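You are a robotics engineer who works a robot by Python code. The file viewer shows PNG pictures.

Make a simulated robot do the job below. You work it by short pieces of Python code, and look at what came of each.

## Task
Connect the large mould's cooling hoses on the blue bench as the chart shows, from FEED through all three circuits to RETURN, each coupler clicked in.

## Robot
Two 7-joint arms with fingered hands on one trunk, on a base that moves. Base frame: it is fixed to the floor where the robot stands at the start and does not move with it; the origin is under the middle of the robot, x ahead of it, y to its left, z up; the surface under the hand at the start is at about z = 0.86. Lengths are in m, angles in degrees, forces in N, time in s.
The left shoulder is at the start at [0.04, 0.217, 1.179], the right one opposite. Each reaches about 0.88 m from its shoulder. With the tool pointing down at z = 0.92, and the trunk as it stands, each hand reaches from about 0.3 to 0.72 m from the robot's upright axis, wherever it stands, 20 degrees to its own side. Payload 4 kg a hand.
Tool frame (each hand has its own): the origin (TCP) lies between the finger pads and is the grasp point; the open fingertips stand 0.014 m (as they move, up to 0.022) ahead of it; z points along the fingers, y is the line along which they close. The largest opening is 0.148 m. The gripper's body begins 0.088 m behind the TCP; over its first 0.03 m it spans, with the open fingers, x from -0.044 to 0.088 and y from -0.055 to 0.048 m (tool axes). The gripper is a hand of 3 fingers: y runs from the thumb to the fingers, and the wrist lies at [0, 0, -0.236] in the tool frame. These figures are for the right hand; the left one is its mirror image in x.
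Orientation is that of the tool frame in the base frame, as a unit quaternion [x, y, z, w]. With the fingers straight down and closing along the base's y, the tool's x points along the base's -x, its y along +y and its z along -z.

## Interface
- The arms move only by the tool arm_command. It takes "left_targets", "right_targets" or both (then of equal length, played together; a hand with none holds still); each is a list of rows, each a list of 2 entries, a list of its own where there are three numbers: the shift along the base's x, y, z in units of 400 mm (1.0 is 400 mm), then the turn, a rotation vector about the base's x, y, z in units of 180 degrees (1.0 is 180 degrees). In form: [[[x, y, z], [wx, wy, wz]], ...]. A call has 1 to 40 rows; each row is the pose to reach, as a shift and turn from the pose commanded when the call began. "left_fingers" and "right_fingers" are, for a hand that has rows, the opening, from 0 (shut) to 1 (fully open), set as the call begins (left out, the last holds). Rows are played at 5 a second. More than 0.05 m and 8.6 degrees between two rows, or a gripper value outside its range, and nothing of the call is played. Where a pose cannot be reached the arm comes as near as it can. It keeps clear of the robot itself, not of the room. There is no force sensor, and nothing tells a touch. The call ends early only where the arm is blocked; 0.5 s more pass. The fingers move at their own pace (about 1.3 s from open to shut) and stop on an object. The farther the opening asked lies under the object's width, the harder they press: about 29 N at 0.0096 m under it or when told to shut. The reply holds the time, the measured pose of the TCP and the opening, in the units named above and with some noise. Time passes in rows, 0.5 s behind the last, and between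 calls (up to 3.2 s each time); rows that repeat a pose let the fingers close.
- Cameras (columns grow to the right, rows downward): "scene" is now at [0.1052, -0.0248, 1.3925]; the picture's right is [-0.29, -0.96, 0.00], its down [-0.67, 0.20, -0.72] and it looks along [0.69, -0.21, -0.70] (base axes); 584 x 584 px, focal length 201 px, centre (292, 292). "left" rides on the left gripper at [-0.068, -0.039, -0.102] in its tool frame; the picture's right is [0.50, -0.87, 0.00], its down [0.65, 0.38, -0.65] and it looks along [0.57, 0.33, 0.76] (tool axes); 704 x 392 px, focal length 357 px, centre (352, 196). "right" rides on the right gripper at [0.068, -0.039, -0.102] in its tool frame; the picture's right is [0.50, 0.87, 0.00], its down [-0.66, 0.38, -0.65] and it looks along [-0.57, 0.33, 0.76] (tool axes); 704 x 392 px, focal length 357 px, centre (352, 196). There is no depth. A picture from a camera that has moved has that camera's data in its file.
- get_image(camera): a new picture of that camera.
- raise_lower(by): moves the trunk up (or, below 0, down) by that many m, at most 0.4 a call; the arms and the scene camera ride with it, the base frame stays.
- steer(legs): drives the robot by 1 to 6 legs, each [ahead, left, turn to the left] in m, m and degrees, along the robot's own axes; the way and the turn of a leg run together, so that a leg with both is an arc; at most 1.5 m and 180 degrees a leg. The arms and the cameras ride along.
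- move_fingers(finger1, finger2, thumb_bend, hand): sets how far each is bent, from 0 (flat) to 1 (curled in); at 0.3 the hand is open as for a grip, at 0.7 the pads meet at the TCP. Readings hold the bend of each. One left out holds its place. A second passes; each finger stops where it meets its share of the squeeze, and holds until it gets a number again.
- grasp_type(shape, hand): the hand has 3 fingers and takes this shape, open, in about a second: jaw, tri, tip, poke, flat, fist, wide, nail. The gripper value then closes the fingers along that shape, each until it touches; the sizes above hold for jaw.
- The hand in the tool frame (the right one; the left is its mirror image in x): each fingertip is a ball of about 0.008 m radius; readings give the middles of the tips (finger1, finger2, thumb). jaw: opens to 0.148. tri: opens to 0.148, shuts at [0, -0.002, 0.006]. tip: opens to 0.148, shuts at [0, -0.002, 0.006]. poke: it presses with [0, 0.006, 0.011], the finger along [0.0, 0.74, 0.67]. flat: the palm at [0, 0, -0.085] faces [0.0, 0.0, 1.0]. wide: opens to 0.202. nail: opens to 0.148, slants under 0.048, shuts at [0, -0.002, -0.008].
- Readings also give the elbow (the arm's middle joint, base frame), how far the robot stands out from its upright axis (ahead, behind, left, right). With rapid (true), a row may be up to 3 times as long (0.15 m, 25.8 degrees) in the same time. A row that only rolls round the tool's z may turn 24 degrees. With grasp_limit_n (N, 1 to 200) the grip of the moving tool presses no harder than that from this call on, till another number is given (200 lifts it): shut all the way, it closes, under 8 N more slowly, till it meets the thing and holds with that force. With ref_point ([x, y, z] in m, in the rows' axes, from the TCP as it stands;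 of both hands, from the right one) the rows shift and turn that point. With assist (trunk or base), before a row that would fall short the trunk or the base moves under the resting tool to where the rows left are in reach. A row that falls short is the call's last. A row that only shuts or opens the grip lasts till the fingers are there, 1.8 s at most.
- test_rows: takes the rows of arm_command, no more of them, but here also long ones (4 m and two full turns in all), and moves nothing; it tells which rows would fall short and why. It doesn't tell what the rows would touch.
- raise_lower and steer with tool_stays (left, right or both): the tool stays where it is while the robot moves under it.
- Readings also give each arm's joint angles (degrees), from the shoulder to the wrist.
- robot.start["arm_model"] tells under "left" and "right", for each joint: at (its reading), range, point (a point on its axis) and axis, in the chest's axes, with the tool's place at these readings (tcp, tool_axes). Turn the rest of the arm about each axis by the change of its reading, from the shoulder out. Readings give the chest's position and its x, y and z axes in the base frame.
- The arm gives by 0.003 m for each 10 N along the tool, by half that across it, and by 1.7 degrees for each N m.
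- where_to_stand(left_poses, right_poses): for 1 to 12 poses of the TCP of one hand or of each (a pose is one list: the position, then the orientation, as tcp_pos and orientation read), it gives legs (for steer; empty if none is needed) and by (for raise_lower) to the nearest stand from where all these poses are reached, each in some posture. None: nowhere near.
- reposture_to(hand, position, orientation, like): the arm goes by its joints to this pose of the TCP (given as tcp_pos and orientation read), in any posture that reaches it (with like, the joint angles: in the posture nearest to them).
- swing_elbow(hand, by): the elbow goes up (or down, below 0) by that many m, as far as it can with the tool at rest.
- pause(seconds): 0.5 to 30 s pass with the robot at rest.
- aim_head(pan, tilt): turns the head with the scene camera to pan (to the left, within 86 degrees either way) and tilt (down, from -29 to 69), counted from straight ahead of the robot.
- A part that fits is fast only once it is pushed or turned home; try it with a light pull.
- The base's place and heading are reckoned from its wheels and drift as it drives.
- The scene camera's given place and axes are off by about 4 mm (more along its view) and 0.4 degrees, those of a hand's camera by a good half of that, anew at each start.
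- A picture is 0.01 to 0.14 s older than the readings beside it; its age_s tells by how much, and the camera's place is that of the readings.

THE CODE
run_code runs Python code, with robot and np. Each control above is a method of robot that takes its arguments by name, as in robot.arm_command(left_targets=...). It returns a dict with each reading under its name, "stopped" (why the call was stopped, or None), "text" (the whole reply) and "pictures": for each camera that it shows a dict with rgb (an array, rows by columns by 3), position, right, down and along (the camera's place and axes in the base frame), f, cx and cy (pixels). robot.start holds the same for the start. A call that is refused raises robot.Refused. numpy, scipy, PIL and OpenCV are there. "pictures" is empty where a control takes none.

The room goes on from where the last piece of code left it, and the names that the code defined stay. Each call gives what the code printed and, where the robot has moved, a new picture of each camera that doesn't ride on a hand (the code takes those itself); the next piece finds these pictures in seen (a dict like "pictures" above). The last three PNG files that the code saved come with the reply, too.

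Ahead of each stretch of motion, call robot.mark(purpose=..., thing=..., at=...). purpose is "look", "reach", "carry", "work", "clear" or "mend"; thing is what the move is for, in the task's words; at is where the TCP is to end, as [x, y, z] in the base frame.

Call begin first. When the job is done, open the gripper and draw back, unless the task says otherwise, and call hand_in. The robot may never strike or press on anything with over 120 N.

Request:
begin()

```text
The code runs in /workdir/runs/start0.
time_s: 0.0
left_tcp_pos: [0.5294, 0.1569, 1.2777]
left_orientation: [0.0, 1.0, 0.0, 0.0]
left_gripper_width: 0.1478
left_shape: jaw
left_bend: [0.3, 0.3, 0.3]
left_fingertips: [[-0.071, 0.0411, 0.0062], [0.0705, 0.0415, 0.0056], [-0.0002, -0.0822, 0.0063]]
left_joint angles: [133.8, 17.7, -111.5, 58.2, -102.5, 135.8, -102.7]
left_elbow: [0.3015, 0.2986, 1.4168]
right_tcp_pos: [0.2696, -0.1613, 1.2407]
right_orientation: [0.0, 1.0, 0.0, 0.0]
right_gripper_width: 0.1478
right_shape: jaw
right_bend: [0.3, 0.3, 0.3]
right_fingertips: [[0.0713, 0.0411, 0.0052], [-0.0713, 0.0409, 0.0063], [-0.0003, -0.0819, 0.0051]]
right_joint angles: [121.5, 35.8, -60.9, 120.7, -98.6, 145.9, 133.8]
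right_elbow: [0.2993, -0.409, 1.3531]
trunk travel left (down, up): [-0.35, 0.156]
robot x, y, heading: [0.0023, -0.003, 0.2]
stands out: [0.625, 0.276, 0.38, 0.484]
chest position: [0.0055, 0.0002, 1.1782]
chest axes: [[1.0, 0.0, -0.0042], [0.0, 1.0, 0.0004], [0.0042, -0.0004, 1.0]]
head pan, tilt: [-17.0, 43.9]
at 0 s; pictures: scene
```

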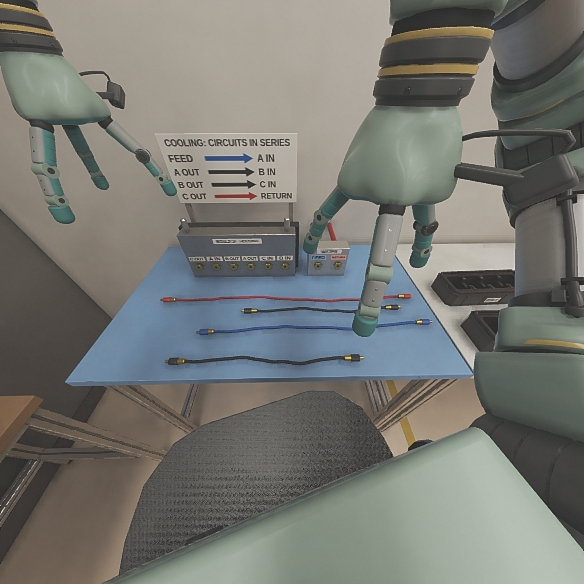

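```python
import numpy as np, cv2, json
from PIL import Image
print(robot.start.keys())
print(robot.start["arm_model"])
def save(p,name,scale=1,crop=None):
    im=Image.fromarray(np.asarray(p['rgb'] if isinstance(p,dict) else p).astype(np.uint8))
    if crop: im=im.crop(crop)
    if scale!=1: im=im.resize((int(im.width*scale),int(im.height*scale)),Image.LANCZOS)
    im.save(name)
r=robot.get_image(camera='scene'); print(r.keys()); print(r['text'])
S0=r['pictures']['scene']
print({k:v for k,v in S0.items() if k!='rgb'})
save(S0,'s0.png',4,(140,120,440,390))
L0=robot.get_image(camera='left')['pictures']['left']
R0=robot.get_image(camera='right')['pictures']['right']
save(L0,'l0.png',2);save(R0,'r0.png',2)
for p in (L0,R0): print({k:v for k,v in p.items() if k!='rgb'})
```

```text
dict_keys(['stopped', 'text', 'time_s', 'left_tcp_pos', 'left_orientation', 'left_gripper_width', 'left_shape', 'left_bend', 'left_fingertips', 'left_joint angles', 'left_elbow', 'right_tcp_pos', 'right_orientation', 'right_gripper_width', 'right_shape', 'right_bend', 'right_fingertips', 'right_joint angles', 'right_elbow', 'trunk travel left (down, up)', 'robot x, y, heading', 'stands out', 'chest position', 'chest axes', 'head pan, tilt', 'pictures', 'arm_model'])
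{'left': {'at': [133.82, 17.71, -111.48, 58.19, -102.48, 135.77, -102.65], 'range': [[-66.0, 170.0], [-23.0, 147.0], [-147.0, 147.0], [2.0, 144.0], [-164.0, 164.0], [-164.0, 164.0], [-172.0, 172.0]], 'point': [[0.0351, 0.1468, 0.0009], [0.0351, 0.217, 0.0009], [0.1101, 0.2503, 0.0735], [0.2989, 0.3015, 0.2408], [0.3758, 0.2706, 0.2848], [0.5175, 0.1586, 0.3402], [0.5179, 0.1586, 0.2852]], 'axis': [[0.0, -1.0, 0.0004], [-0.6954, 0.0003, 0.7186], [-0.6846, -0.3044, -0.6623], [0.567, 0.3486, -0.7463], [-0.7501, 0.5929, -0.2929], [-0.1935, 0.845, 0.4985], [-0.0076, 0.0003, 1.0]], 'slides': [False, False, False, False, False, False, False], 'tcp': [0.5193, 0.1585, 0.1045], 'tool_axes': [[-1.0, 0.0, -0.0076], [0.0, 1.0, -0.0003], [0.0076, -0.0003, -1.0]]}, 'right': {'at': [121.46, 35.78, -60.86, 120.72, -98.57, 145.86, 133.8], 'range': [[-66.0, 170.0], [-23.0, 147.0], [-147.0, 147.0], [2.0, 144.0], [-164.0, 164.0], [-164.0, 164.0], [-172.0, 172.0]], 'point': [[0.0351, -0.146, 0.001], [0.0351, -0.2161, 0.0011], [0.1107, -0.2802, 0.0478], [0.2926, -0.4083, 0.1773], [0.2955, -0.3318, 0.2316], [0.2579, -0.1603, 0.3013], [0.2582, -0.1603, 0.2463]], 'axis': [[0.0, -1.0, 0.0004], [0.5254, -0.0003, -0.8508], [0.6903, -0.5845, 0.4265], [-0.7011, -0.3949, 0.5937], [-0.1991, 0.9079, 0.3688], [-0.5953, 0.6253, -0.5046], [0.0071, -0.0003, -1.0]], 'slides': [False, False, False, False, False, False, False], 'tcp': [0.2595, -0.1604, 0.0656], 'tool_axes': [[-1.0, 0.0007, -0.0071], [0.0007, 1.0, -0.0003], [0.0071, -0.0003, -1.0]]}}
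dict_keys(['stopped', 'text', 'taken', 'pictures'])
taken
{'position': array([ 0.1052, -0.0248,  1.3925]), 'right': array([-2.926e-01, -9.562e-01,  9.000e-04]), 'down': array([-0.6665,  0.2033, -0.7172]), 'along': array([ 0.6857, -0.2104, -0.6968]), 'f': 201.2, 'cx': 292.0, 'cy': 292.0, 'age_s': 0.113}
{'position': array([0.5979, 0.118 , 1.3802]), 'right': array([-0.4989, -0.8666, -0.0017]), 'down': array([-0.6553,  0.3759,  0.6552]), 'along': array([-0.5672,  0.328 , -0.7555]), 'f': 357.2, 'cx': 352.0, 'cy': 196.0, 'age_s': 0.127}
{'position': array([ 0.202 , -0.2014,  1.3423]), 'right': array([-0.4999,  0.8661,  0.0029]), 'down': array([0.6566, 0.3768, 0.6534]), 'along': array([ 0.5648,  0.3285, -0.757 ]), 'f': 357.2, 'cx': 352.0, 'cy': 196.0, 'age_s': 0.131}
at 0 s; pictures: s0.png, l0.png, r0.png
```

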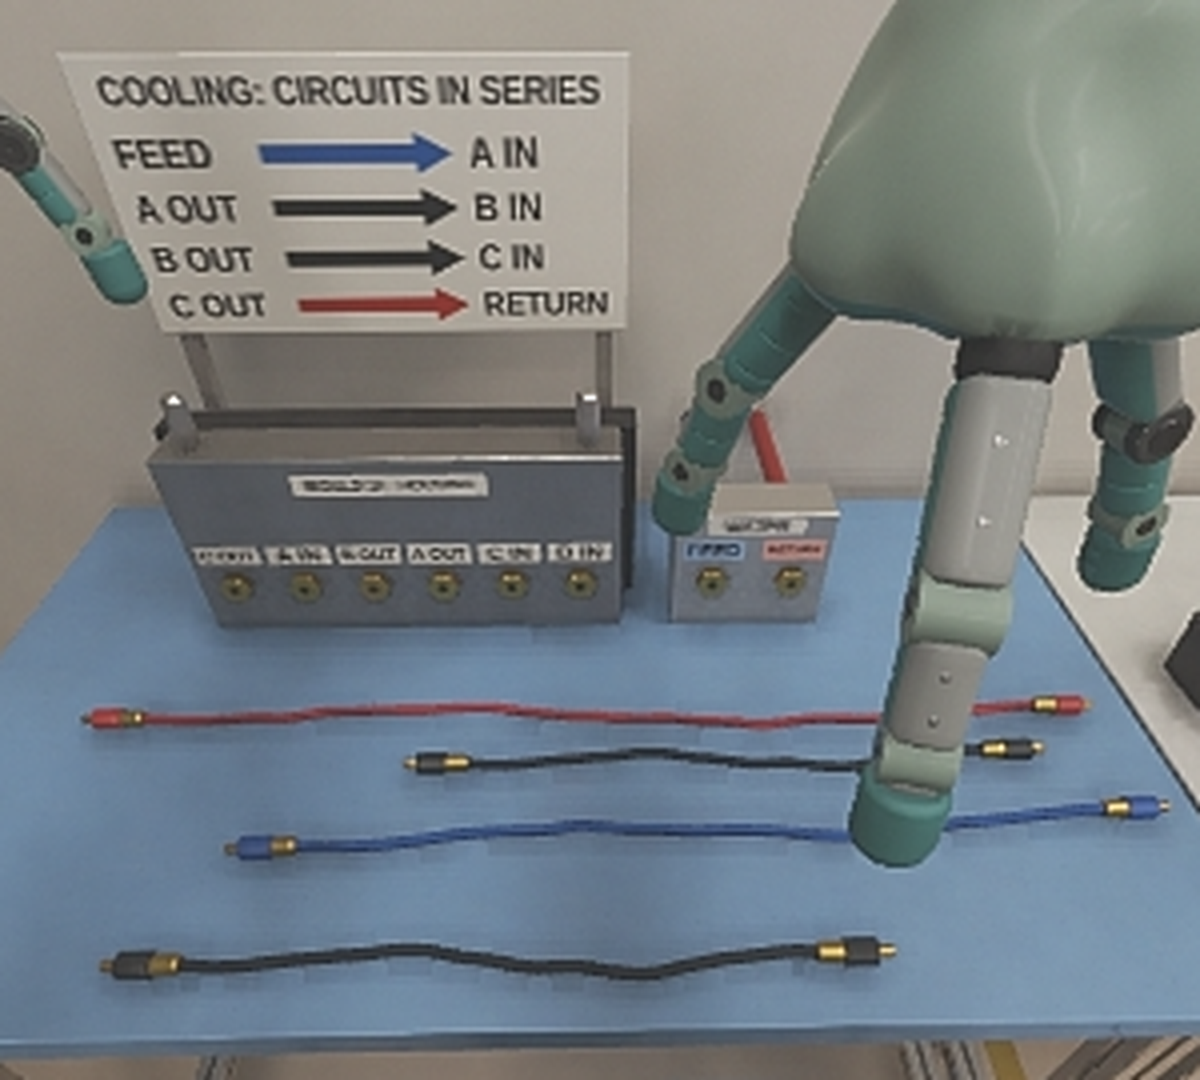

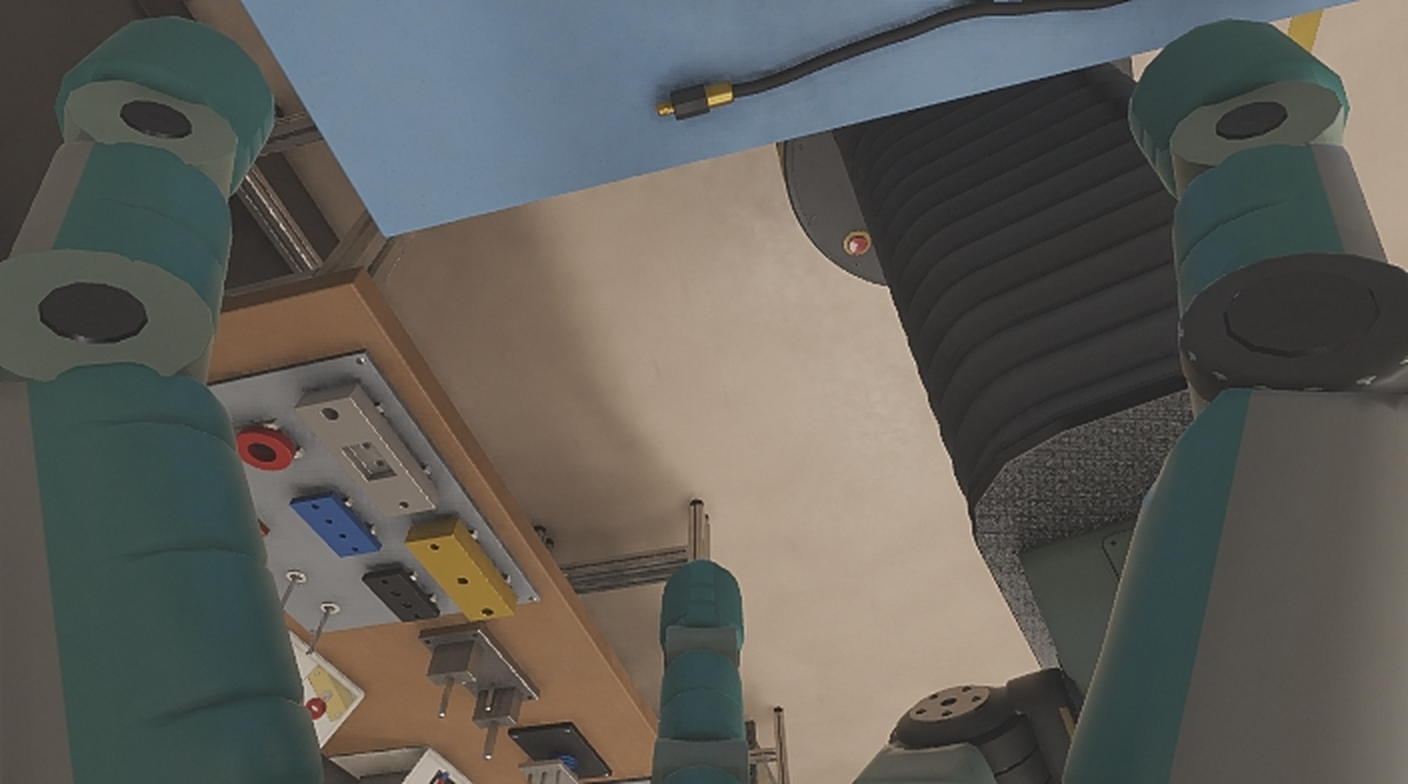

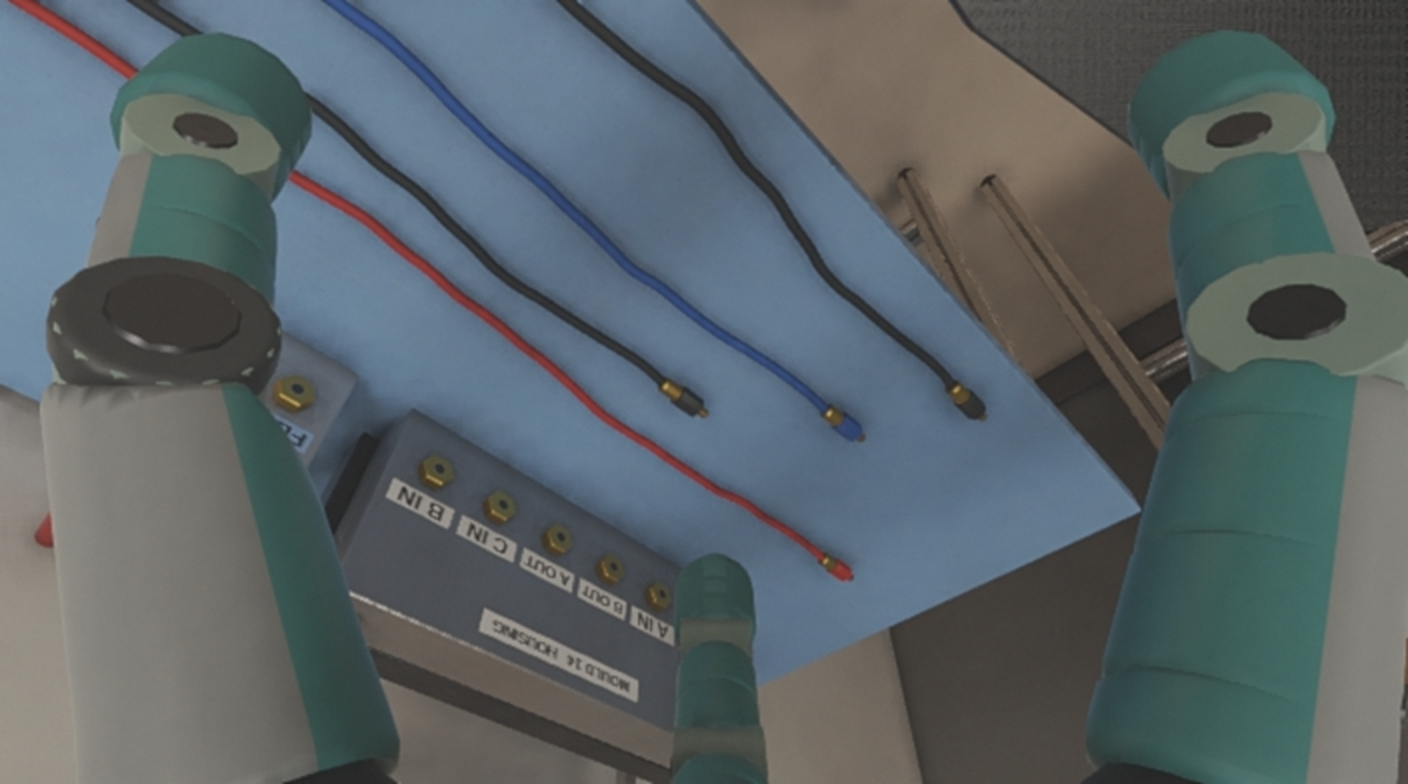

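```python
from scipy.spatial.transform import Rotation as Rot
def grab(cam,n=6):
    ps=[robot.get_image(camera=cam)['pictures'][cam] for _ in range(n)]
    p=dict(ps[-1]); p['rgb']=np.mean([q['rgb'].astype(float) for q in ps],0)
    for k in ('position','right','down','along'): p[k]=np.mean([q[k] for q in ps],0)
    return p
def ray(p,u,v):
    d=p['along']+p['right']*(u-p['cx'])/p['f']+p['down']*(v-p['cy'])/p['f']
    return np.array(p['position']),d/np.linalg.norm(d)
def onz(p,u,v,z):
    o,d=ray(p,u,v); return o+d*(z-o[2])/d[2]
def proj(p,X):
    X=np.asarray(X)-p['position']; z=X@p['along']
    return np.stack([p['cx']+p['f']*(X@p['right'])/z,p['cy']+p['f']*(X@p['down'])/z],-1)
def tri(*obs):
    A=np.zeros((3,3));b=np.zeros(3);rs=[]
    for p,u,v in obs:
        o,d=ray(p,u,v);M=np.eye(3)-np.outer(d,d);A+=M;b+=M@o;rs.append((M,o))
    X=np.linalg.solve(A,b)
    return X,[float(np.linalg.norm(M@(X-o))) for M,o in rs]
def zoom(p,name,crop,scale,grid=10):
    im=np.clip(p['rgb'],0,255).astype(np.uint8)
    x0,y0,x1,y1=crop
    im=cv2.resize(im[y0:y1,x0:x1],None,fx=scale,fy=scale,interpolation=cv2.INTER_CUBIC)
    im=np.ascontiguousarray(im)
    if grid:
        for x in range((x0//grid+1)*grid,x1,grid):
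            X=int((x-x0)*scale); cv2.line(im,(X,0),(X,8),(255,255,0),1); cv2.putText(im,str(x),(X-12,20),0,0.35,(255,255,0),1)
        for y in range((y0//grid+1)*grid,y1,grid):
            Y=int((y-y0)*scale); cv2.line(im,(0,Y),(8,Y),(255,255,0),1); cv2.putText(im,str(y),(10,Y+4),0,0.35,(255,255,0),1)
    Image.fromarray(im).save(name)
S0=grab('scene');L0=grab('left');R0=grab('right')
print(np.abs(S0['rgb']-robot.get_image(camera='scene')['pictures']['scene']['rgb']).mean())
zoom(S0,'a.png',(170,220,360,290),8)
zoom(R0,'b.png',(110,160,370,360),6)
zoom(S0,'c.png',(150,280,450,380),5)
```

```text
0.6850228896916243
at 0 s; pictures: a.png, b.png, c.png
```

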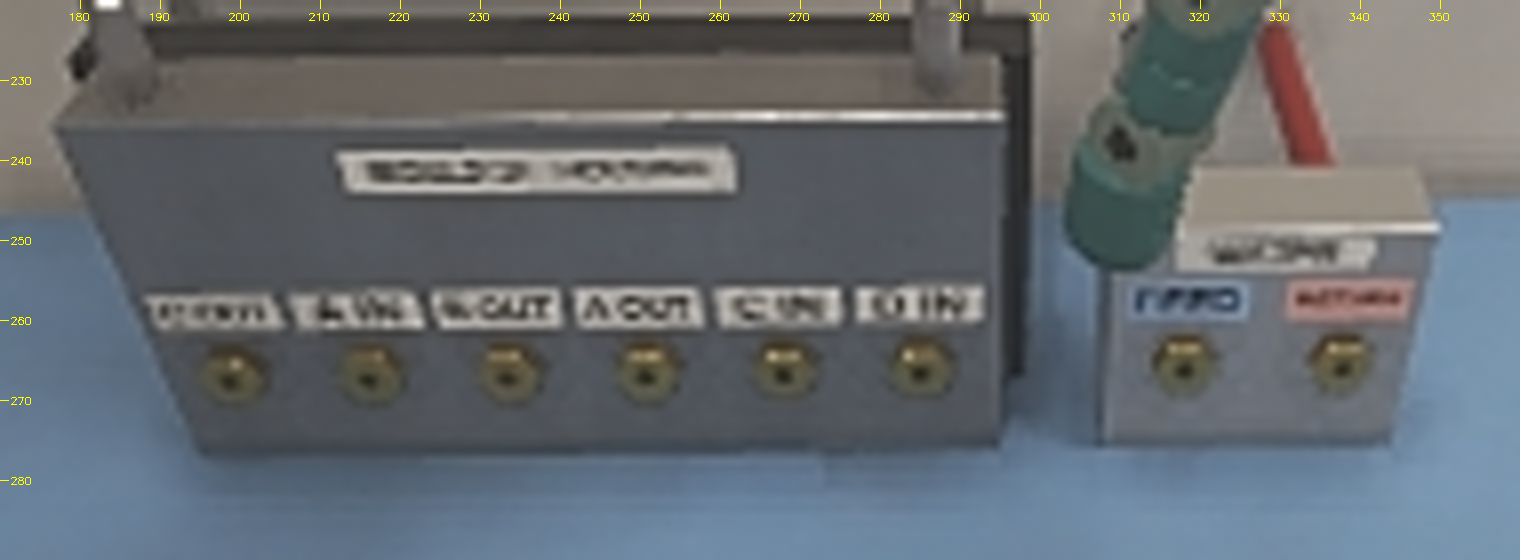

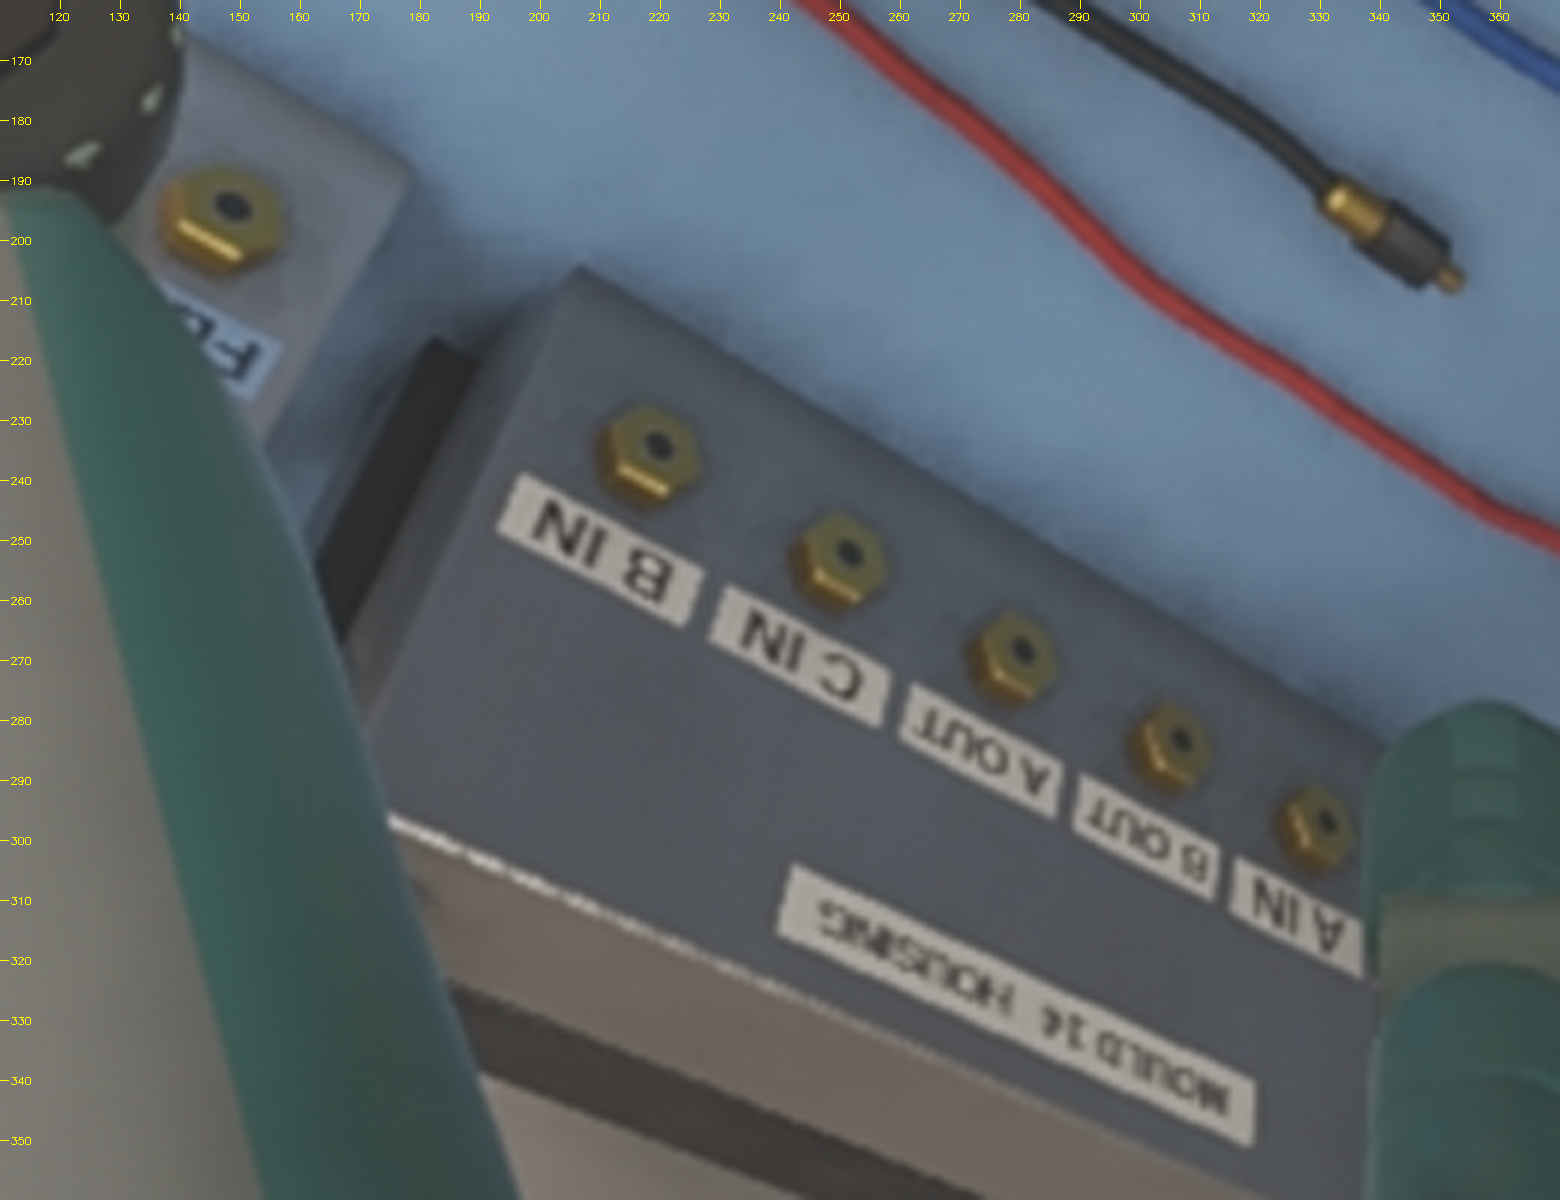

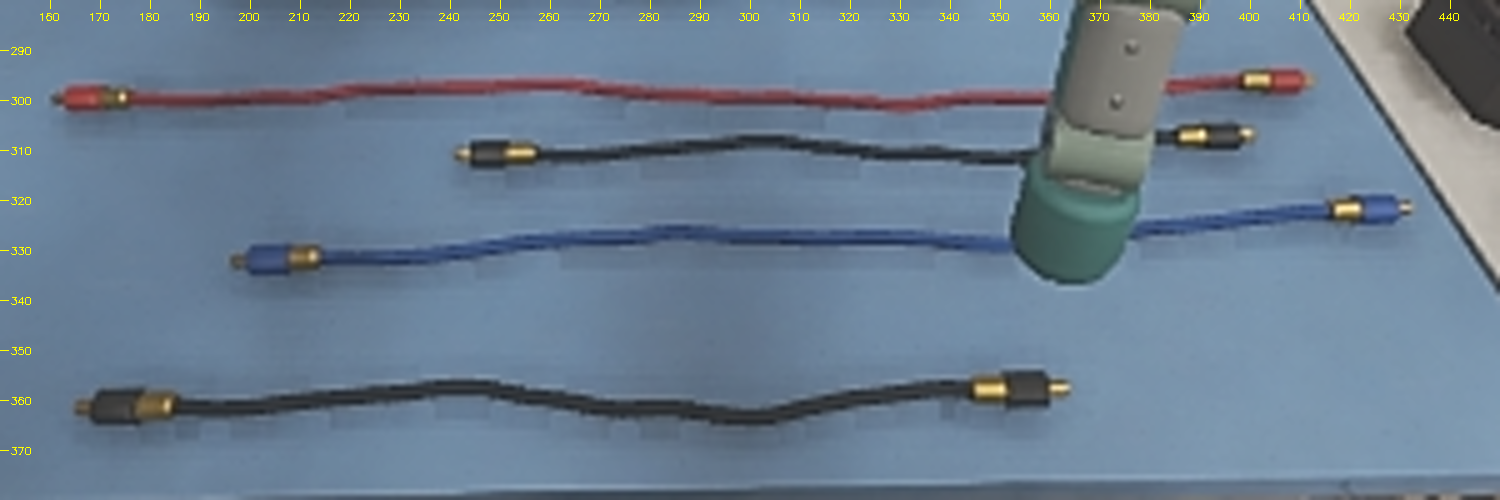

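```python
np.set_printoptions(precision=4,suppress=True,linewidth=150)
sp={'COUT':(230,379),'AIN':(369,378),'BOUT':(508,376),'AOUT':(646,375),'CIN':(783,373),'BIN':(920,372),'FEED':(1184,370),'RET':(1341,368)}
sp={k:(170+u/8,220+v/8) for k,(u,v) in sp.items()}
rp={'AIN':(1327,822),'BOUT':(1182,740),'AOUT':(1023,651),'CIN':(849,553),'BIN':(659,446),'FEED':(233,206)}
rp={k:(110+u/6,160+v/6) for k,(u,v) in rp.items()}
for k in rp: print(k,tri((S0,*sp[k]),(R0,*rp[k])))
print('mould corner',tri((S0,170+1000/8,220+445/8),(R0,110+580/6,160+266/6)))
print('manif corner',tri((S0,170+1100/8,220+443/8),(R0,110+415/6,160+168/6)))
print('short blk tip',tri((S0,150+455/5,280+154/5),(R0,110+1462/6,160+285/6)))
print('bench corner',tri((S0,66,382),(R0,1141/2,511/2),(L0,388/2,237/2)))
print('blk1 left tip',tri((S0,150+76/5,280+408/5),(R0,984/2,418/2),(L0,658/2,110/2)))
z=0.87
for n,a,b in [('red',(52,99),(1314,80)),('blk2',(455,154),(1256,134)),('blue',(231,261),(1414,207)),('blk1',(76,408),(1070,387))]:
    A=onz(S0,150+a[0]/5,280+a[1]/5,z);B=onz(S0,150+b[0]/5,280+b[1]/5,z);print(n,A,B,np.linalg.norm(A-B))
for u,v in [(66,382),(474,375),(168,247),(395,245)]: print(onz(S0,u,v,0.86))
zoom(L0,'a.png',(310,20,400,80),12)
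zoom(R0,'b.png',(320,170,510,300),8)
```

```text
AIN (array([0.746 , 0.0665, 0.9455]), [0.002137340890037753, 0.0021373408900378452])
BOUT (array([0.7272, 0.0059, 0.9468]), [0.002167807935241835, 0.0021678079352421584])
AOUT (array([ 0.71  , -0.0541,  0.9469]), [0.001921414096575805, 0.001921414096575889])
CIN (array([ 0.6929, -0.1139,  0.9472]), [0.001992601173372621, 0.0019926011733729107])
BIN (array([ 0.6742, -0.1733,  0.9485]), [0.0017423597014293954, 0.0017423597014293993])
FEED (array([ 0.6364, -0.2862,  0.9528]), [0.0011674304805571558, 0.0011674304805569062])
mould corner (array([ 0.6686, -0.2101,  0.9017]), [0.0013793755638556147, 0.00137937556385593])
manif corner (array([ 0.6601, -0.2581,  0.8977]), [0.0018109400683879525, 0.0018109400683880195])
short blk tip (array([0.557 , 0.0081, 0.8962]), [0.001004830196506894, 0.0010048301965069856])
bench corner (array([0.4787, 0.4799, 0.861 ]), [0.0053483122790295, 0.004262850377015955, 0.0024891451930212295])
blk1 left tip (array([0.4576, 0.2351, 0.87  ]), [0.0042369449964653645, 0.00378612988450471, 0.0018141071972093267])
red [0.7185 0.2799 0.87  ] [ 0.4705 -0.5987  0.87  ] 0.912967357396843
blk2 [0.5823 0.0101 0.87  ] [ 0.4385 -0.5231  0.87  ] 0.5522205237892235
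blue [0.5353 0.1527 0.87  ] [ 0.3554 -0.5792  0.87  ] 0.7536443737313712
blk1 [0.4586 0.2308 0.87  ] [ 0.31   -0.2982  0.87  ] 0.5495481805769925
[0.4796 0.4742 0.86  ]
[ 0.1836 -0.5571  0.86  ]
[1.1119 0.3059 0.86  ]
[ 0.8016 -0.7774  0.86  ]
at 0 s; pictures: a.png, b.png
```

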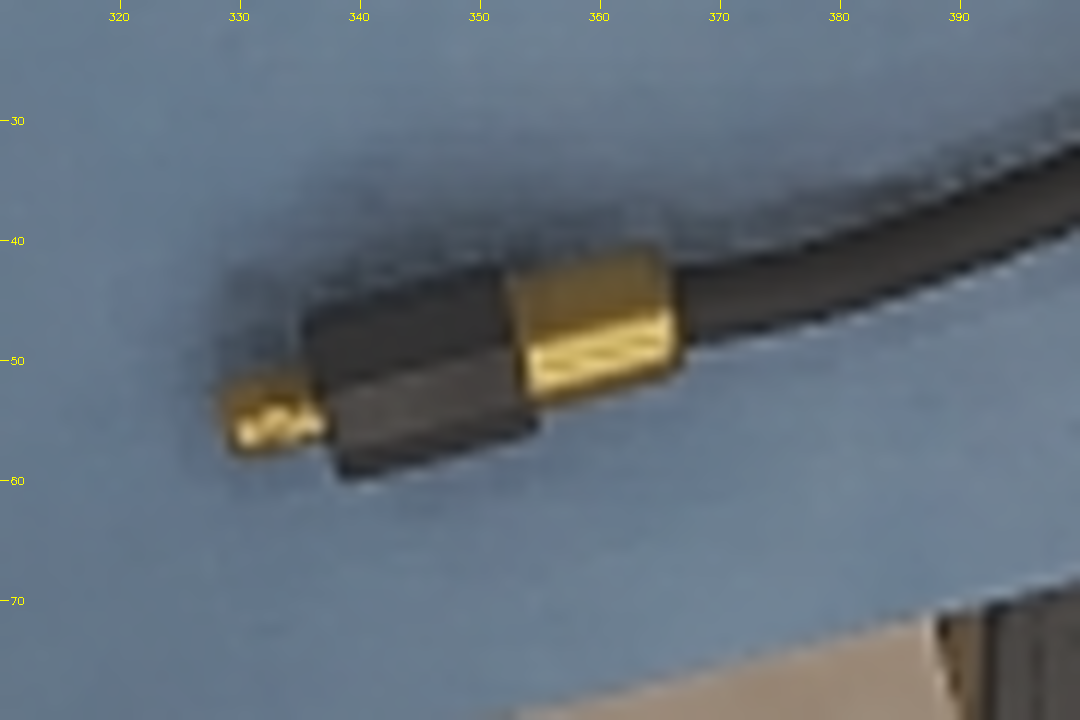

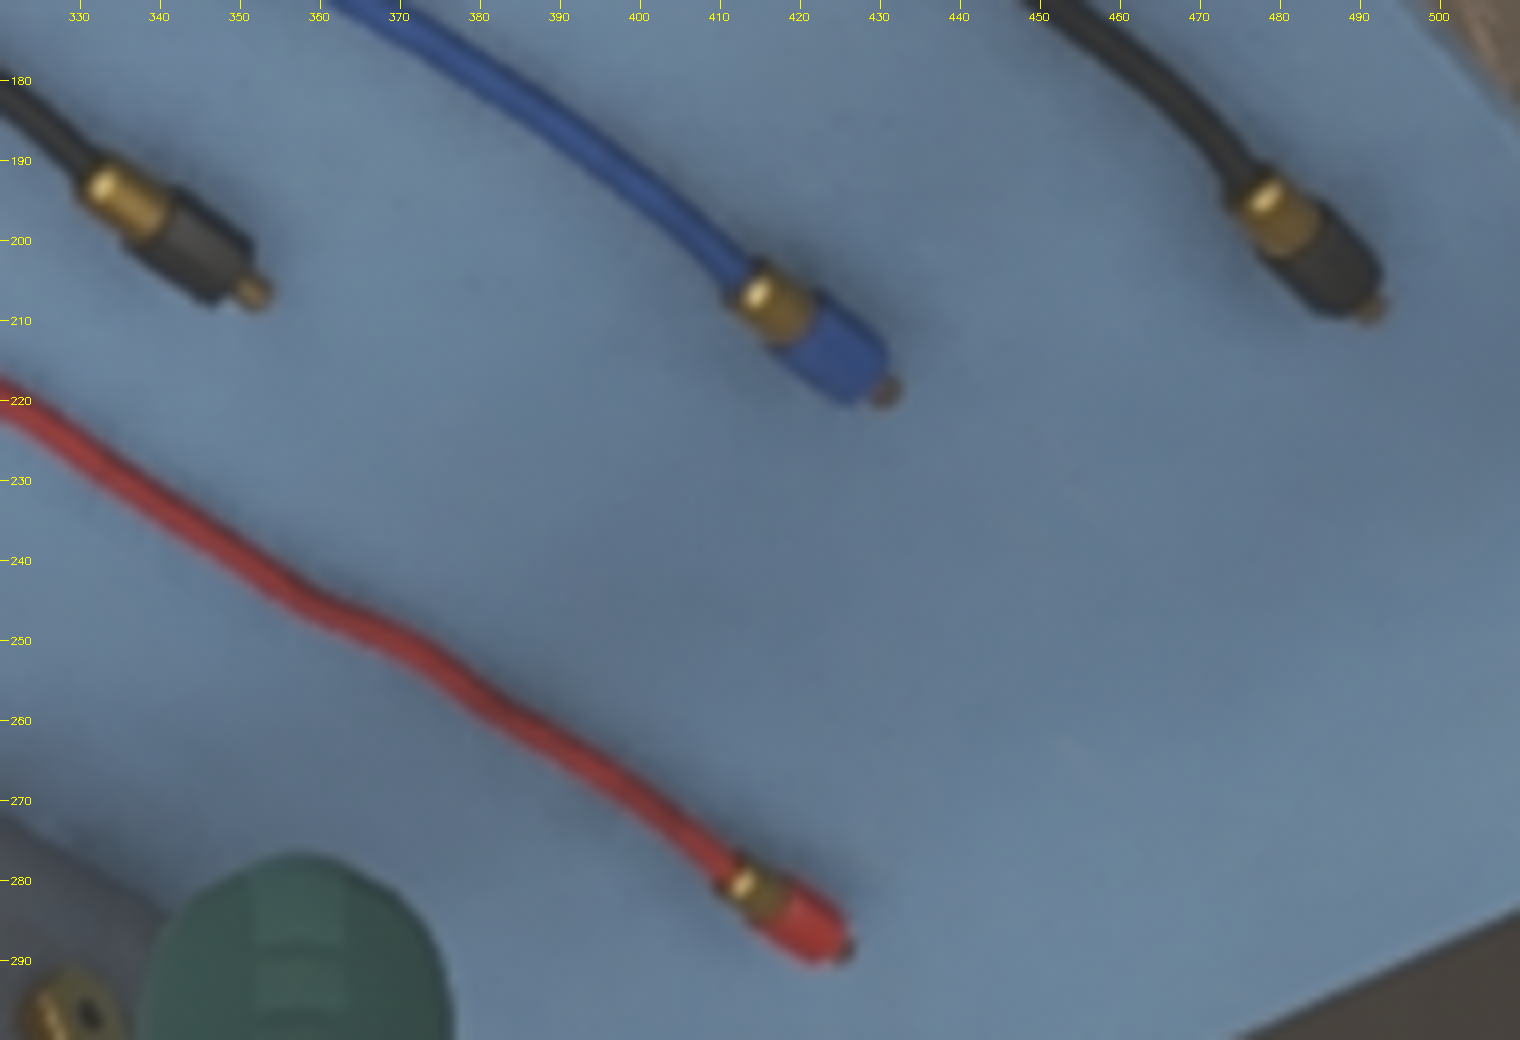

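```python
from scipy.optimize import least_squares
AM=robot.start['arm_model']; ST=robot.start
def fk(h,q,st=None,allp=False):
    m=AM[h]; R=np.eye(3); t=np.zeros(3); pts=[]
    for i in range(7):
        a=np.array(m['axis'][i]);a/=np.linalg.norm(a);p=np.array(m['point'][i])
        pts.append(R@p+t)
        Ri=Rot.from_rotvec(a*np.radians(q[i]-m['at'][i])).as_matrix()
        t=R@(p-Ri@p)+t; R=R@Ri
    st=st or ST
    C=np.array(st['chest axes']).T; c=np.array(st['chest position'])
    P=c+C@(R@np.array(m['tcp'])+t); O=C@R@np.array(m['tool_axes']).T
    if allp: return P,O,[c+C@p for p in pts]
    return P,O
for h in ('left','right'):
    P,O,pts=fk(h,ST[h+'_joint angles'],allp=True);print(h,P,ST[h+'_tcp_pos']);print(np.array(pts))
def ik(h,P,O,q0,st=None,w=2e-4):
    rg=np.array(AM[h]['range']);q0=np.clip(np.array(q0,float),rg[:,0]+3.01,rg[:,1]-3.01)
    def f(q):
        p,o=fk(h,q,st)
        return np.r_[(p-P),0.2*Rot.from_matrix(o@O.T).as_rotvec(),w*np.radians(q-q0)]
    s=least_squares(f,q0,bounds=(rg[:,0]+3,rg[:,1]-3),x_scale=50)
    return s.x,np.linalg.norm(s.fun[:6])
ang=np.radians(-16.0)
U=np.array([np.cos(ang),np.sin(ang),0]);V=np.array([-np.sin(ang),np.cos(ang),0]);Z=np.array([0,0,1.])
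def b2w(u,v,z): return u*U+v*V+z*Z
def w2b(P): P=np.asarray(P); return np.array([P@U,P@V,P[2]])
def tool_R(h,a,theta,roll=0):
    # a: nose direction; camera behind, thumb outside; roll>0 leans wrist to the thumb side
    a=np.array(a,float);a/=np.linalg.norm(a); up=Z-a*(a@Z); up/=np.linalg.norm(up); l=np.cross(up,a)
    s=1 if h=='left' else -1   # thumb side = s*l
    r=np.radians(roll); up2=up*np.cos(r)+s*l*np.sin(r); th=s*l*np.cos(r)-up*np.sin(r)
    t=np.radians(theta); z=a*np.sin(t)-up2*np.cos(t); y=-th; x=np.cross(y,z)
    return np.stack([x,y,z],1)
print(tool_R('right',[1,0,0],0),tool_R('left',[1,0,0],0))
# ports assuming bench z=0.86
Mc=onz(S0,170+1000/8,220+445/8,0.86);Ml=onz(S0,170+200/8,220+457/8,0.86);print(Mc,Ml,w2b(Mc),w2b(Ml),w2b(onz(S0,170+1100/8,220+443/8,0.86)))
def onu(p,u,v,uu):
    o,d=ray(p,u,v); return o+d*(uu-o@U)/(d@U)
for k in sp: print(k,w2b(onu(S0,*sp[k],w2b(Mc)[0]-0.012)), w2b(onu(R0,*rp[k],w2b(Mc)[0]-0.012)) if k in rp else '')
print('top',w2b(onu(S0,170+1003/8,220+118/8,w2b(Mc)[0])))
print('R0 corner',w2b(onz(R0,110+580/6,160+266/6,0.86)))
ps=[robot.get_image(camera='left')['pictures']['left'] for _ in range(8)]
print(np.std([p['position'] for p in ps],0),np.std([p['along'] for p in ps],0))
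```

```text
left [0.5252 0.1587 1.2803] [0.5294, 0.1569, 1.2777]
[[0.0406 0.147  1.179 ]
 [0.0406 0.2172 1.179 ]
 [0.1159 0.2505 1.2513]
 [0.3055 0.3015 1.4178]
 [0.3826 0.2706 1.4614]
 [0.5246 0.1586 1.516 ]
 [0.5247 0.1586 1.461 ]]
right [ 0.2653 -0.1604  1.2428] [0.2696, -0.1613, 1.2407]
[[ 0.0406 -0.1458  1.179 ]
 [ 0.0406 -0.2159  1.1791]
 [ 0.1163 -0.2801  1.2255]
 [ 0.2987 -0.4083  1.3542]
 [ 0.3019 -0.3318  1.4086]
 [ 0.2647 -0.1603  1.4785]
 [ 0.2648 -0.1603  1.4235]]
[[-1.  0.  0.]
 [ 0.  1.  0.]
 [ 0.  0. -1.]] [[ 1. -0.  0.]
 [-0. -1.  0.]
 [ 0. -0. -1.]]
[ 0.7187 -0.226   0.86  ] [0.8293 0.1699 0.86  ] [ 0.7532 -0.0191  0.86  ] [0.7504 0.3919 0.86  ] [ 0.754  -0.0711  0.86  ]
COUT [0.7412 0.3557 0.9164] 
AIN [0.7412 0.2886 0.9162] [0.7412 0.3086 0.905 ]
BOUT [0.7412 0.2212 0.9166] [0.7412 0.2401 0.9051]
AOUT [0.7412 0.1543 0.9163] [0.7412 0.1714 0.9056]
CIN [0.7412 0.0877 0.9167] [0.7412 0.1029 0.9058]
BIN [0.7412 0.0209 0.9165] [0.7412 0.035  0.9061]
FEED [ 0.7412 -0.1082  0.9161] [ 0.7412 -0.0957  0.9065]
RET [ 0.7412 -0.1852  0.9164] 
top [ 0.7532 -0.0184  1.0451]
R0 corner [ 0.7413 -0.0071  0.86  ]
[0. 0. 0.] [0. 0. 0.]
at 0 s; pictures: none, as the robot has not moved
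```

```python
ends={}
for n,a,b in [('red',(52,99),(1314,80)),('blk2',(455,154),(1256,134)),('blue',(231,261),(1414,207)),('blk1',(76,408),(1070,387))]:
    ends[n]=(onz(S0,150+a[0]/5,280+a[1]/5,0.872),onz(S0,150+b[0]/5,280+b[1]/5,0.872)); print(n,w2b(ends[n][0]),w2b(ends[n][1]))
pv={'COUT':0.357,'AIN':0.290,'BOUT':0.223,'AOUT':0.156,'CIN':0.089,'BIN':0.022,'FEED':-0.107,'RET':-0.184}
plan=[('blk2','AOUT','BIN'),('blk1','BOUT','CIN'),('blue','AIN','FEED'),('red','COUT','RET')]
def quat(O): return Rot.from_matrix(O).as_quat()
for th in (25,35):
  LP=[];RP=[]
  for n,pl,pr in plan:
    LP.append(list(ends[n][0]-0.025*V)+list(quat(tool_R('left',V,th))))
    RP.append(list(ends[n][1]+0.025*V)+list(quat(tool_R('right',-V,th))))
    LP.append(list(b2w(0.722,pv[pl],0.915))+list(quat(tool_R('left',U,th,10))))
    RP.append(list(b2w(0.722,pv[pr],0.915))+list(quat(tool_R('right',U,th,10))))
  LP=[[float(x) for x in p] for p in LP];RP=[[float(x) for x in p] for p in RP]
  print(th,robot.where_to_stand(left_poses=LP,right_poses=RP)['text'])
  for h,PP in (('left',LP),('right',RP)):
    for p in PP:
        O=Rot.from_quat(p[3:]).as_matrix(); W=np.array(p[:3])-0.236*O[:,2]
        sh=np.array([0.04,0.217*(1 if h=='left' else -1),1.179])
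        print(h,np.array(p[:3]),round(np.linalg.norm(W-sh),3))
```

```text
red [0.6116 0.4653 0.872 ] [ 0.6154 -0.4441  0.872 ]
blk2 [0.5552 0.1695 0.872 ] [ 0.564  -0.3805  0.872 ]
blue [0.4711 0.2932 0.872 ] [ 0.4998 -0.457   0.872 ]
blk1 [0.3762 0.347  0.872 ] [ 0.3791 -0.2005  0.872 ]
25 legs: [[0.075, 0.0, 0.0], [0.0, 0.0, -15.0]]
by: -0.1
left [ 0.5735 -0.0141  0.872 ] 0.61
left [ 0.737  -0.0491  0.915 ] 0.646
left [0.4504 0.2058 0.872 ] 0.408
left [0.7555 0.0154 0.915 ] 0.647
left [0.5267 0.128  0.872 ] 0.504
left [0.774  0.0798 0.915 ] 0.655
left [0.7093 0.2547 0.872 ] 0.651
left [0.7924 0.1442 0.915 ] 0.669
right [ 0.4441 -0.4972  0.872 ] 0.478
right [ 0.7001 -0.1779  0.915 ] 0.557
right [ 0.3161 -0.2732  0.872 ] 0.32
right [ 0.7186 -0.1135  0.915 ] 0.583
right [ 0.3613 -0.553   0.872 ] 0.434
right [ 0.6645 -0.3019  0.915 ] 0.529
right [ 0.476  -0.5725  0.872 ] 0.539
right [ 0.6433 -0.3759  0.915 ] 0.527
35 legs: [[0.075, 0.0, 0.0], [0.0, 0.0, -15.0]]
by: 0.0
left [ 0.5735 -0.0141  0.872 ] 0.624
left [ 0.737  -0.0491  0.915 ] 0.613
left [0.4504 0.2058 0.872 ] 0.415
left [0.7555 0.0154 0.915 ] 0.614
left [0.5267 0.128  0.872 ] 0.513
left [0.774  0.0798 0.915 ] 0.621
left [0.7093 0.2547 0.872 ] 0.649
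left [0.7924 0.1442 0.915 ] 0.636
right [ 0.4441 -0.4972  0.872 ] 0.48
right [ 0.7001 -0.1779  0.915 ] 0.528
right [ 0.3161 -0.2732  0.872 ] 0.341
right [ 0.7186 -0.1135  0.915 ] 0.555
right [ 0.3613 -0.553   0.872 ] 0.429
right [ 0.6645 -0.3019  0.915 ] 0.497
right [ 0.476  -0.5725  0.872 ] 0.536
right [ 0.6433 -0.3759  0.915 ] 0.494
at 0 s; pictures: scene
```

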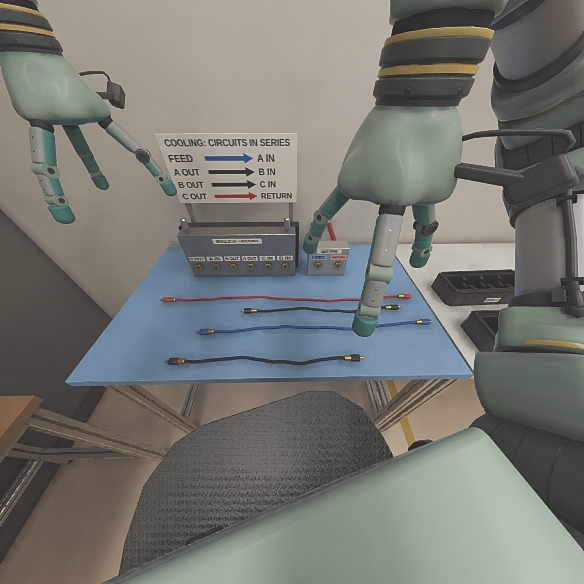

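```python
def stand(bu,bv,hd=-16,dz=0):
    Rz=Rot.from_euler('z',hd,degrees=True).as_matrix()
    return {'chest position':b2w(bu,bv,1.178+dz)+Rz@np.array([0.004,0,0]),'chest axes':Rz.T}
def tool_R2(h,a,theta,roll=0,front=False):
    if not front: return tool_R(h,a,theta,roll)
    return tool_R('right' if h=='left' else 'left',a,theta,-roll)
from scipy.spatial.transform import Slerp
def ikc(h,P,O,q0,st):
    rg=np.array(AM[h]['range']).astype(float); mid=rg.mean(1); hw=(rg[:,1]-rg[:,0])/2
    def f(q):
        p,o=fk(h,q,st)
        return np.r_[(p-P),0.2*Rot.from_matrix(o@O.T).as_rotvec(),1e-3*np.radians(q-q0),1.5e-3*((q-mid)/hw)**4]
    s=least_squares(f,np.clip(q0,rg[:,0]+1.01,rg[:,1]-1.01),bounds=(rg[:,0]+1,rg[:,1]-1),x_scale=50,max_nfev=25)
    return s.x,np.linalg.norm(s.fun[:6])
def follow(h,q,P1,O1,st,n=6):
    P0,O0=fk(h,q,st); sl=Slerp([0,1],Rot.from_matrix([O0,O1])); worst=0
    for s in np.linspace(0,1,n+1)[1:]:
        q,e=ikc(h,P0+(P1-P0)*s,sl(s).as_matrix(),q,st); worst=max(worst,e)
    return q,e,worst
st=stand(0.04,0.02)
import time;t0=time.time()
for front in (False,True):
  for h in ('left','right'):
    q=np.array(ST[h+'_joint angles']);i=0 if h=='left' else 1;s=1-2*i
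    print(h,'front',front)
    for n,*pp in plan:
        q,e,w=follow(h,q,ends[n][i]-0.025*V*s,tool_R2(h,V*s,25,0,front),st);print('  ',n,np.round(q),round(e,4),round(w,4),np.round(w2b(fk(h,q,st,True)[2][3]),2))
        q,e,w=follow(h,q,b2w(0.722,pv[pp[i]],0.915),tool_R2(h,U,25,10,front),st);print('  ',pp[i],np.round(q),round(e,4),round(w,4),np.round(w2b(fk(h,q,st,True)[2][3]),2))
print(time.time()-t0)
```

```text
left front False
   blk2 [  97.    9. -121.   84. -119.  103. -140.] 0.0 0.0 [0.44 0.27 1.21]
   AOUT [ 111.   17. -146.   90. -126.   26. -171.] 0.041 0.041 [0.42 0.33 1.28]
   blk1 [ 100.   43. -126.  135. -140.  109. -122.] 0.0 0.0 [0.36 0.47 1.21]
   BOUT [ 110.   26. -146.   92. -133.   25. -171.] 0.0486 0.0486 [0.4  0.38 1.27]
   blue [ 100.   31. -124.  114. -129.  103. -130.] 0.0 0.0 [0.4  0.4  1.22]
   AIN [ 110.   35. -146.   92. -140.   23. -171.] 0.0588 0.0588 [0.38 0.43 1.26]
   red [  99.   37. -129.   75. -121.   90. -168.] 0.0 0.0 [0.38 0.44 1.21]
   COUT [ 108.   42. -146.   89. -145.   18. -171.] 0.07 0.07 [0.35 0.47 1.24]
right front False
   blk2 [  76.   44.  -83.   87. -163.  131.  171.] 0.0158 0.0158 [ 0.35 -0.43  1.11]
   BIN [  86.   10.  -94.   66. -129.   74.  132.] 0.0 0.0 [ 0.44 -0.23  1.15]
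   blk1 [  72.   35.  -80.  111. -163.  163.  171.] 0.1013 0.1013 [ 0.38 -0.38  1.09]
   CIN [  86.   -1.  -94.   55. -129.   74.  132.] 0.0 0.0 [ 0.44 -0.16  1.15]
   blue [  70.   60.  -78.  100. -163.  128.  171.] 0.0126 0.0126 [ 0.28 -0.5   1.11]
   FEED [  85.   27.  -92.   75. -128.   73.  125.] 0.0 0.0 [ 0.42 -0.33  1.15]
   red [  79.   43.  -89.   72. -156.  116.  171.] 0.0 0.0 [ 0.36 -0.43  1.13]
   RET [  85.   35.  -92.   76. -122.   70.  118.] 0.0 0.0 [ 0.39 -0.38  1.15]
left front True
   blk2 [  95.   10. -116.   84. -125.  109.   38.] 0.0 0.0 [0.44 0.28 1.2 ]
   AOUT [  92.   27. -104.   76. -117.   64.  -51.] 0.0 0.0 [0.42 0.38 1.18]
   blk1 [  97.   45. -122.  135. -142.  113.   55.] 0.0 0.0 [0.36 0.48 1.2 ]
   BOUT [  91.   34. -102.   76. -115.   64.  -59.] 0.0 0.0 [0.4  0.42 1.18]
   blue [  97.   32. -119.  114. -133.  109.   47.] 0.0 0.0 [0.4  0.41 1.21]
   AIN [  89.   40. -100.   74. -112.   63.  -69.] 0.0 0.0 [0.38 0.45 1.17]
   red [  93.   40. -116.   75. -132.   99.    7.] 0.0 0.0 [0.38 0.45 1.18]
   COUT [  87.   45.  -96.   68. -108.   65.  -82.] 0.0 0.0 [0.36 0.47 1.16]
right front True
   blk2 [  97.   42. -120.   91. -133.  101.   20.] 0.0 0.0 [ 0.37 -0.42  1.2 ]
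   BIN [  91.    9. -105.   66. -119.   66.  -43.] 0.0 0.0 [ 0.44 -0.22  1.18]
   blk1 [  97.   25. -119.  130. -131.  110.   69.] 0.0 0.0 [ 0.42 -0.33  1.2 ]
   CIN [  90.   -2. -105.   55. -117.   67.  -44.] 0.0 0.0 [ 0.44 -0.16  1.18]
   blue [  98.   58. -119.  103. -141.  103.   17.] 0.0 0.0 [ 0.3  -0.49  1.19]
   FEED [  91.   26. -103.   75. -118.   65.  -50.] 0.0 0.0 [ 0.42 -0.33  1.18]
   red [  93.   41. -116.   72. -132.   98.    4.] 0.0 0.0 [ 0.37 -0.42  1.18]
   RET [  90.   34. -101.   76. -116.   64.  -59.] 0.0 0.0 [ 0.4  -0.38  1.17]
20.343596696853638
at 0 s; pictures: none, as the robot has not moved
```

```python
for h in ('left','right'):
    i=0 if h=='left' else 1;s=1-2*i
    for q0 in ([95,25,-110,85,100,-105,60],[95,25,-110,85,0,-105,-40],[70,30,-60,85,0,-105,-40]):
        q,e=ikc(h,ends['blk2'][i]-0.025*V*s+0.1*Z,tool_R(h,V*s,25,0),np.array(q0,float),st)
        q,e=ikc(h,ends['blk2'][i]-0.025*V*s+0.1*Z,tool_R(h,V*s,25,0),q,st)
        print(h,'init',np.round(q),round(e,4),np.round(w2b(fk(h,q,st,True)[2][3]),2))
    for n,*pp in plan:
        q,e,w=follow(h,q,ends[n][i]-0.025*V*s,tool_R(h,V*s,25,0),st,4);print('  ',n,np.round(q),round(e,4),round(w,4),np.round(w2b(fk(h,q,st,True)[2][3]),2))
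        q,e,w=follow(h,q,b2w(0.722,pv[pp[i]],0.915),tool_R(h,U,25,10),st,4);print('  ',pp[i],np.round(q),round(e,4),round(w,4),np.round(w2b(fk(h,q,st,True)[2][3]),2))
save(S0,'a.png',2)
```

```text
left init [ 105.   12. -113.   86.  138. -117.  109.] 0.0 [0.43 0.28 1.26]
left init [  40.  -22.   -9.   96.   19. -163.   55.] 0.0859 [0.32 0.1  0.94]
left init [  40.  -22.   -9.   96.   19. -163.   55.] 0.0859 [0.32 0.1  0.94]
   blk2 [  36.  -22.   -6.   86.   26. -163.   64.] 0.0378 0.0378 [0.3  0.1  0.93]
   AOUT [  56.   11.  -27.   76.   70. -118.  -22.] 0.0 0.0 [0.39 0.29 1.  ]
   blk1 [  92.   47. -114.  135.  116. -121.  132.] 0.0 0.0 [0.35 0.49 1.17]
   BOUT [ 77.  34. -76.  76.  92. -81. -23.] 0.0 0.0 [0.39 0.42 1.11]
   blue [  94.   34. -114.  114.  118. -115.  119.] 0.0 0.0 [0.4  0.42 1.19]
   AIN [ 76.  40. -75.  74.  95. -79. -32.] 0.0 0.0 [0.37 0.45 1.12]
   red [  82.   43.  -94.   75.  104. -115.   72.] 0.0 0.0 [0.37 0.46 1.14]
   COUT [ 73.  44. -68.  68.  98. -80. -43.] 0.0 0.0 [0.35 0.47 1.11]
right init [ 103.   45. -111.   93.  123. -120.   88.] 0.0 [ 0.35 -0.43  1.24]
right init [  59.  -17.   35.   94.  -14. -144.   -0.] 0.0 [ 0.4  -0.11  1.02]
right init [  59.  -17.   35.   94.  -15. -143.   -0.] 0.0 [ 0.4  -0.11  1.02]
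   blk2 [  46.  -13.   29.   91.   -5. -138.    7.] 0.0 0.0 [ 0.36 -0.13  0.95]
   BIN [  60.   -4.  -33.   66.   60. -112.  -17.] 0.0 0.0 [ 0.41 -0.16  1.02]
   blk1 [  96.   25. -119.  130.  120. -110.  140.] 0.0 0.0 [ 0.42 -0.33  1.2 ]
   CIN [ 81.  -1. -84.  55.  87. -81.  -6.] 0.0 0.0 [ 0.44 -0.16  1.13]
   blue [  85.   60. -101.  103.  104. -115.   84.] 0.0 0.0 [ 0.29 -0.5   1.16]
   FEED [ 77.  26. -77.  75.  89. -83. -14.] 0.0 0.0 [ 0.41 -0.33  1.11]
   red [  81.   43.  -92.   72.  102. -113.   68.] 0.0 0.0 [ 0.36 -0.43  1.13]
   RET [ 75.  34. -73.  76.  91. -83. -23.] 0.0 0.0 [ 0.39 -0.38  1.11]
at 0 s; pictures: a.png
```

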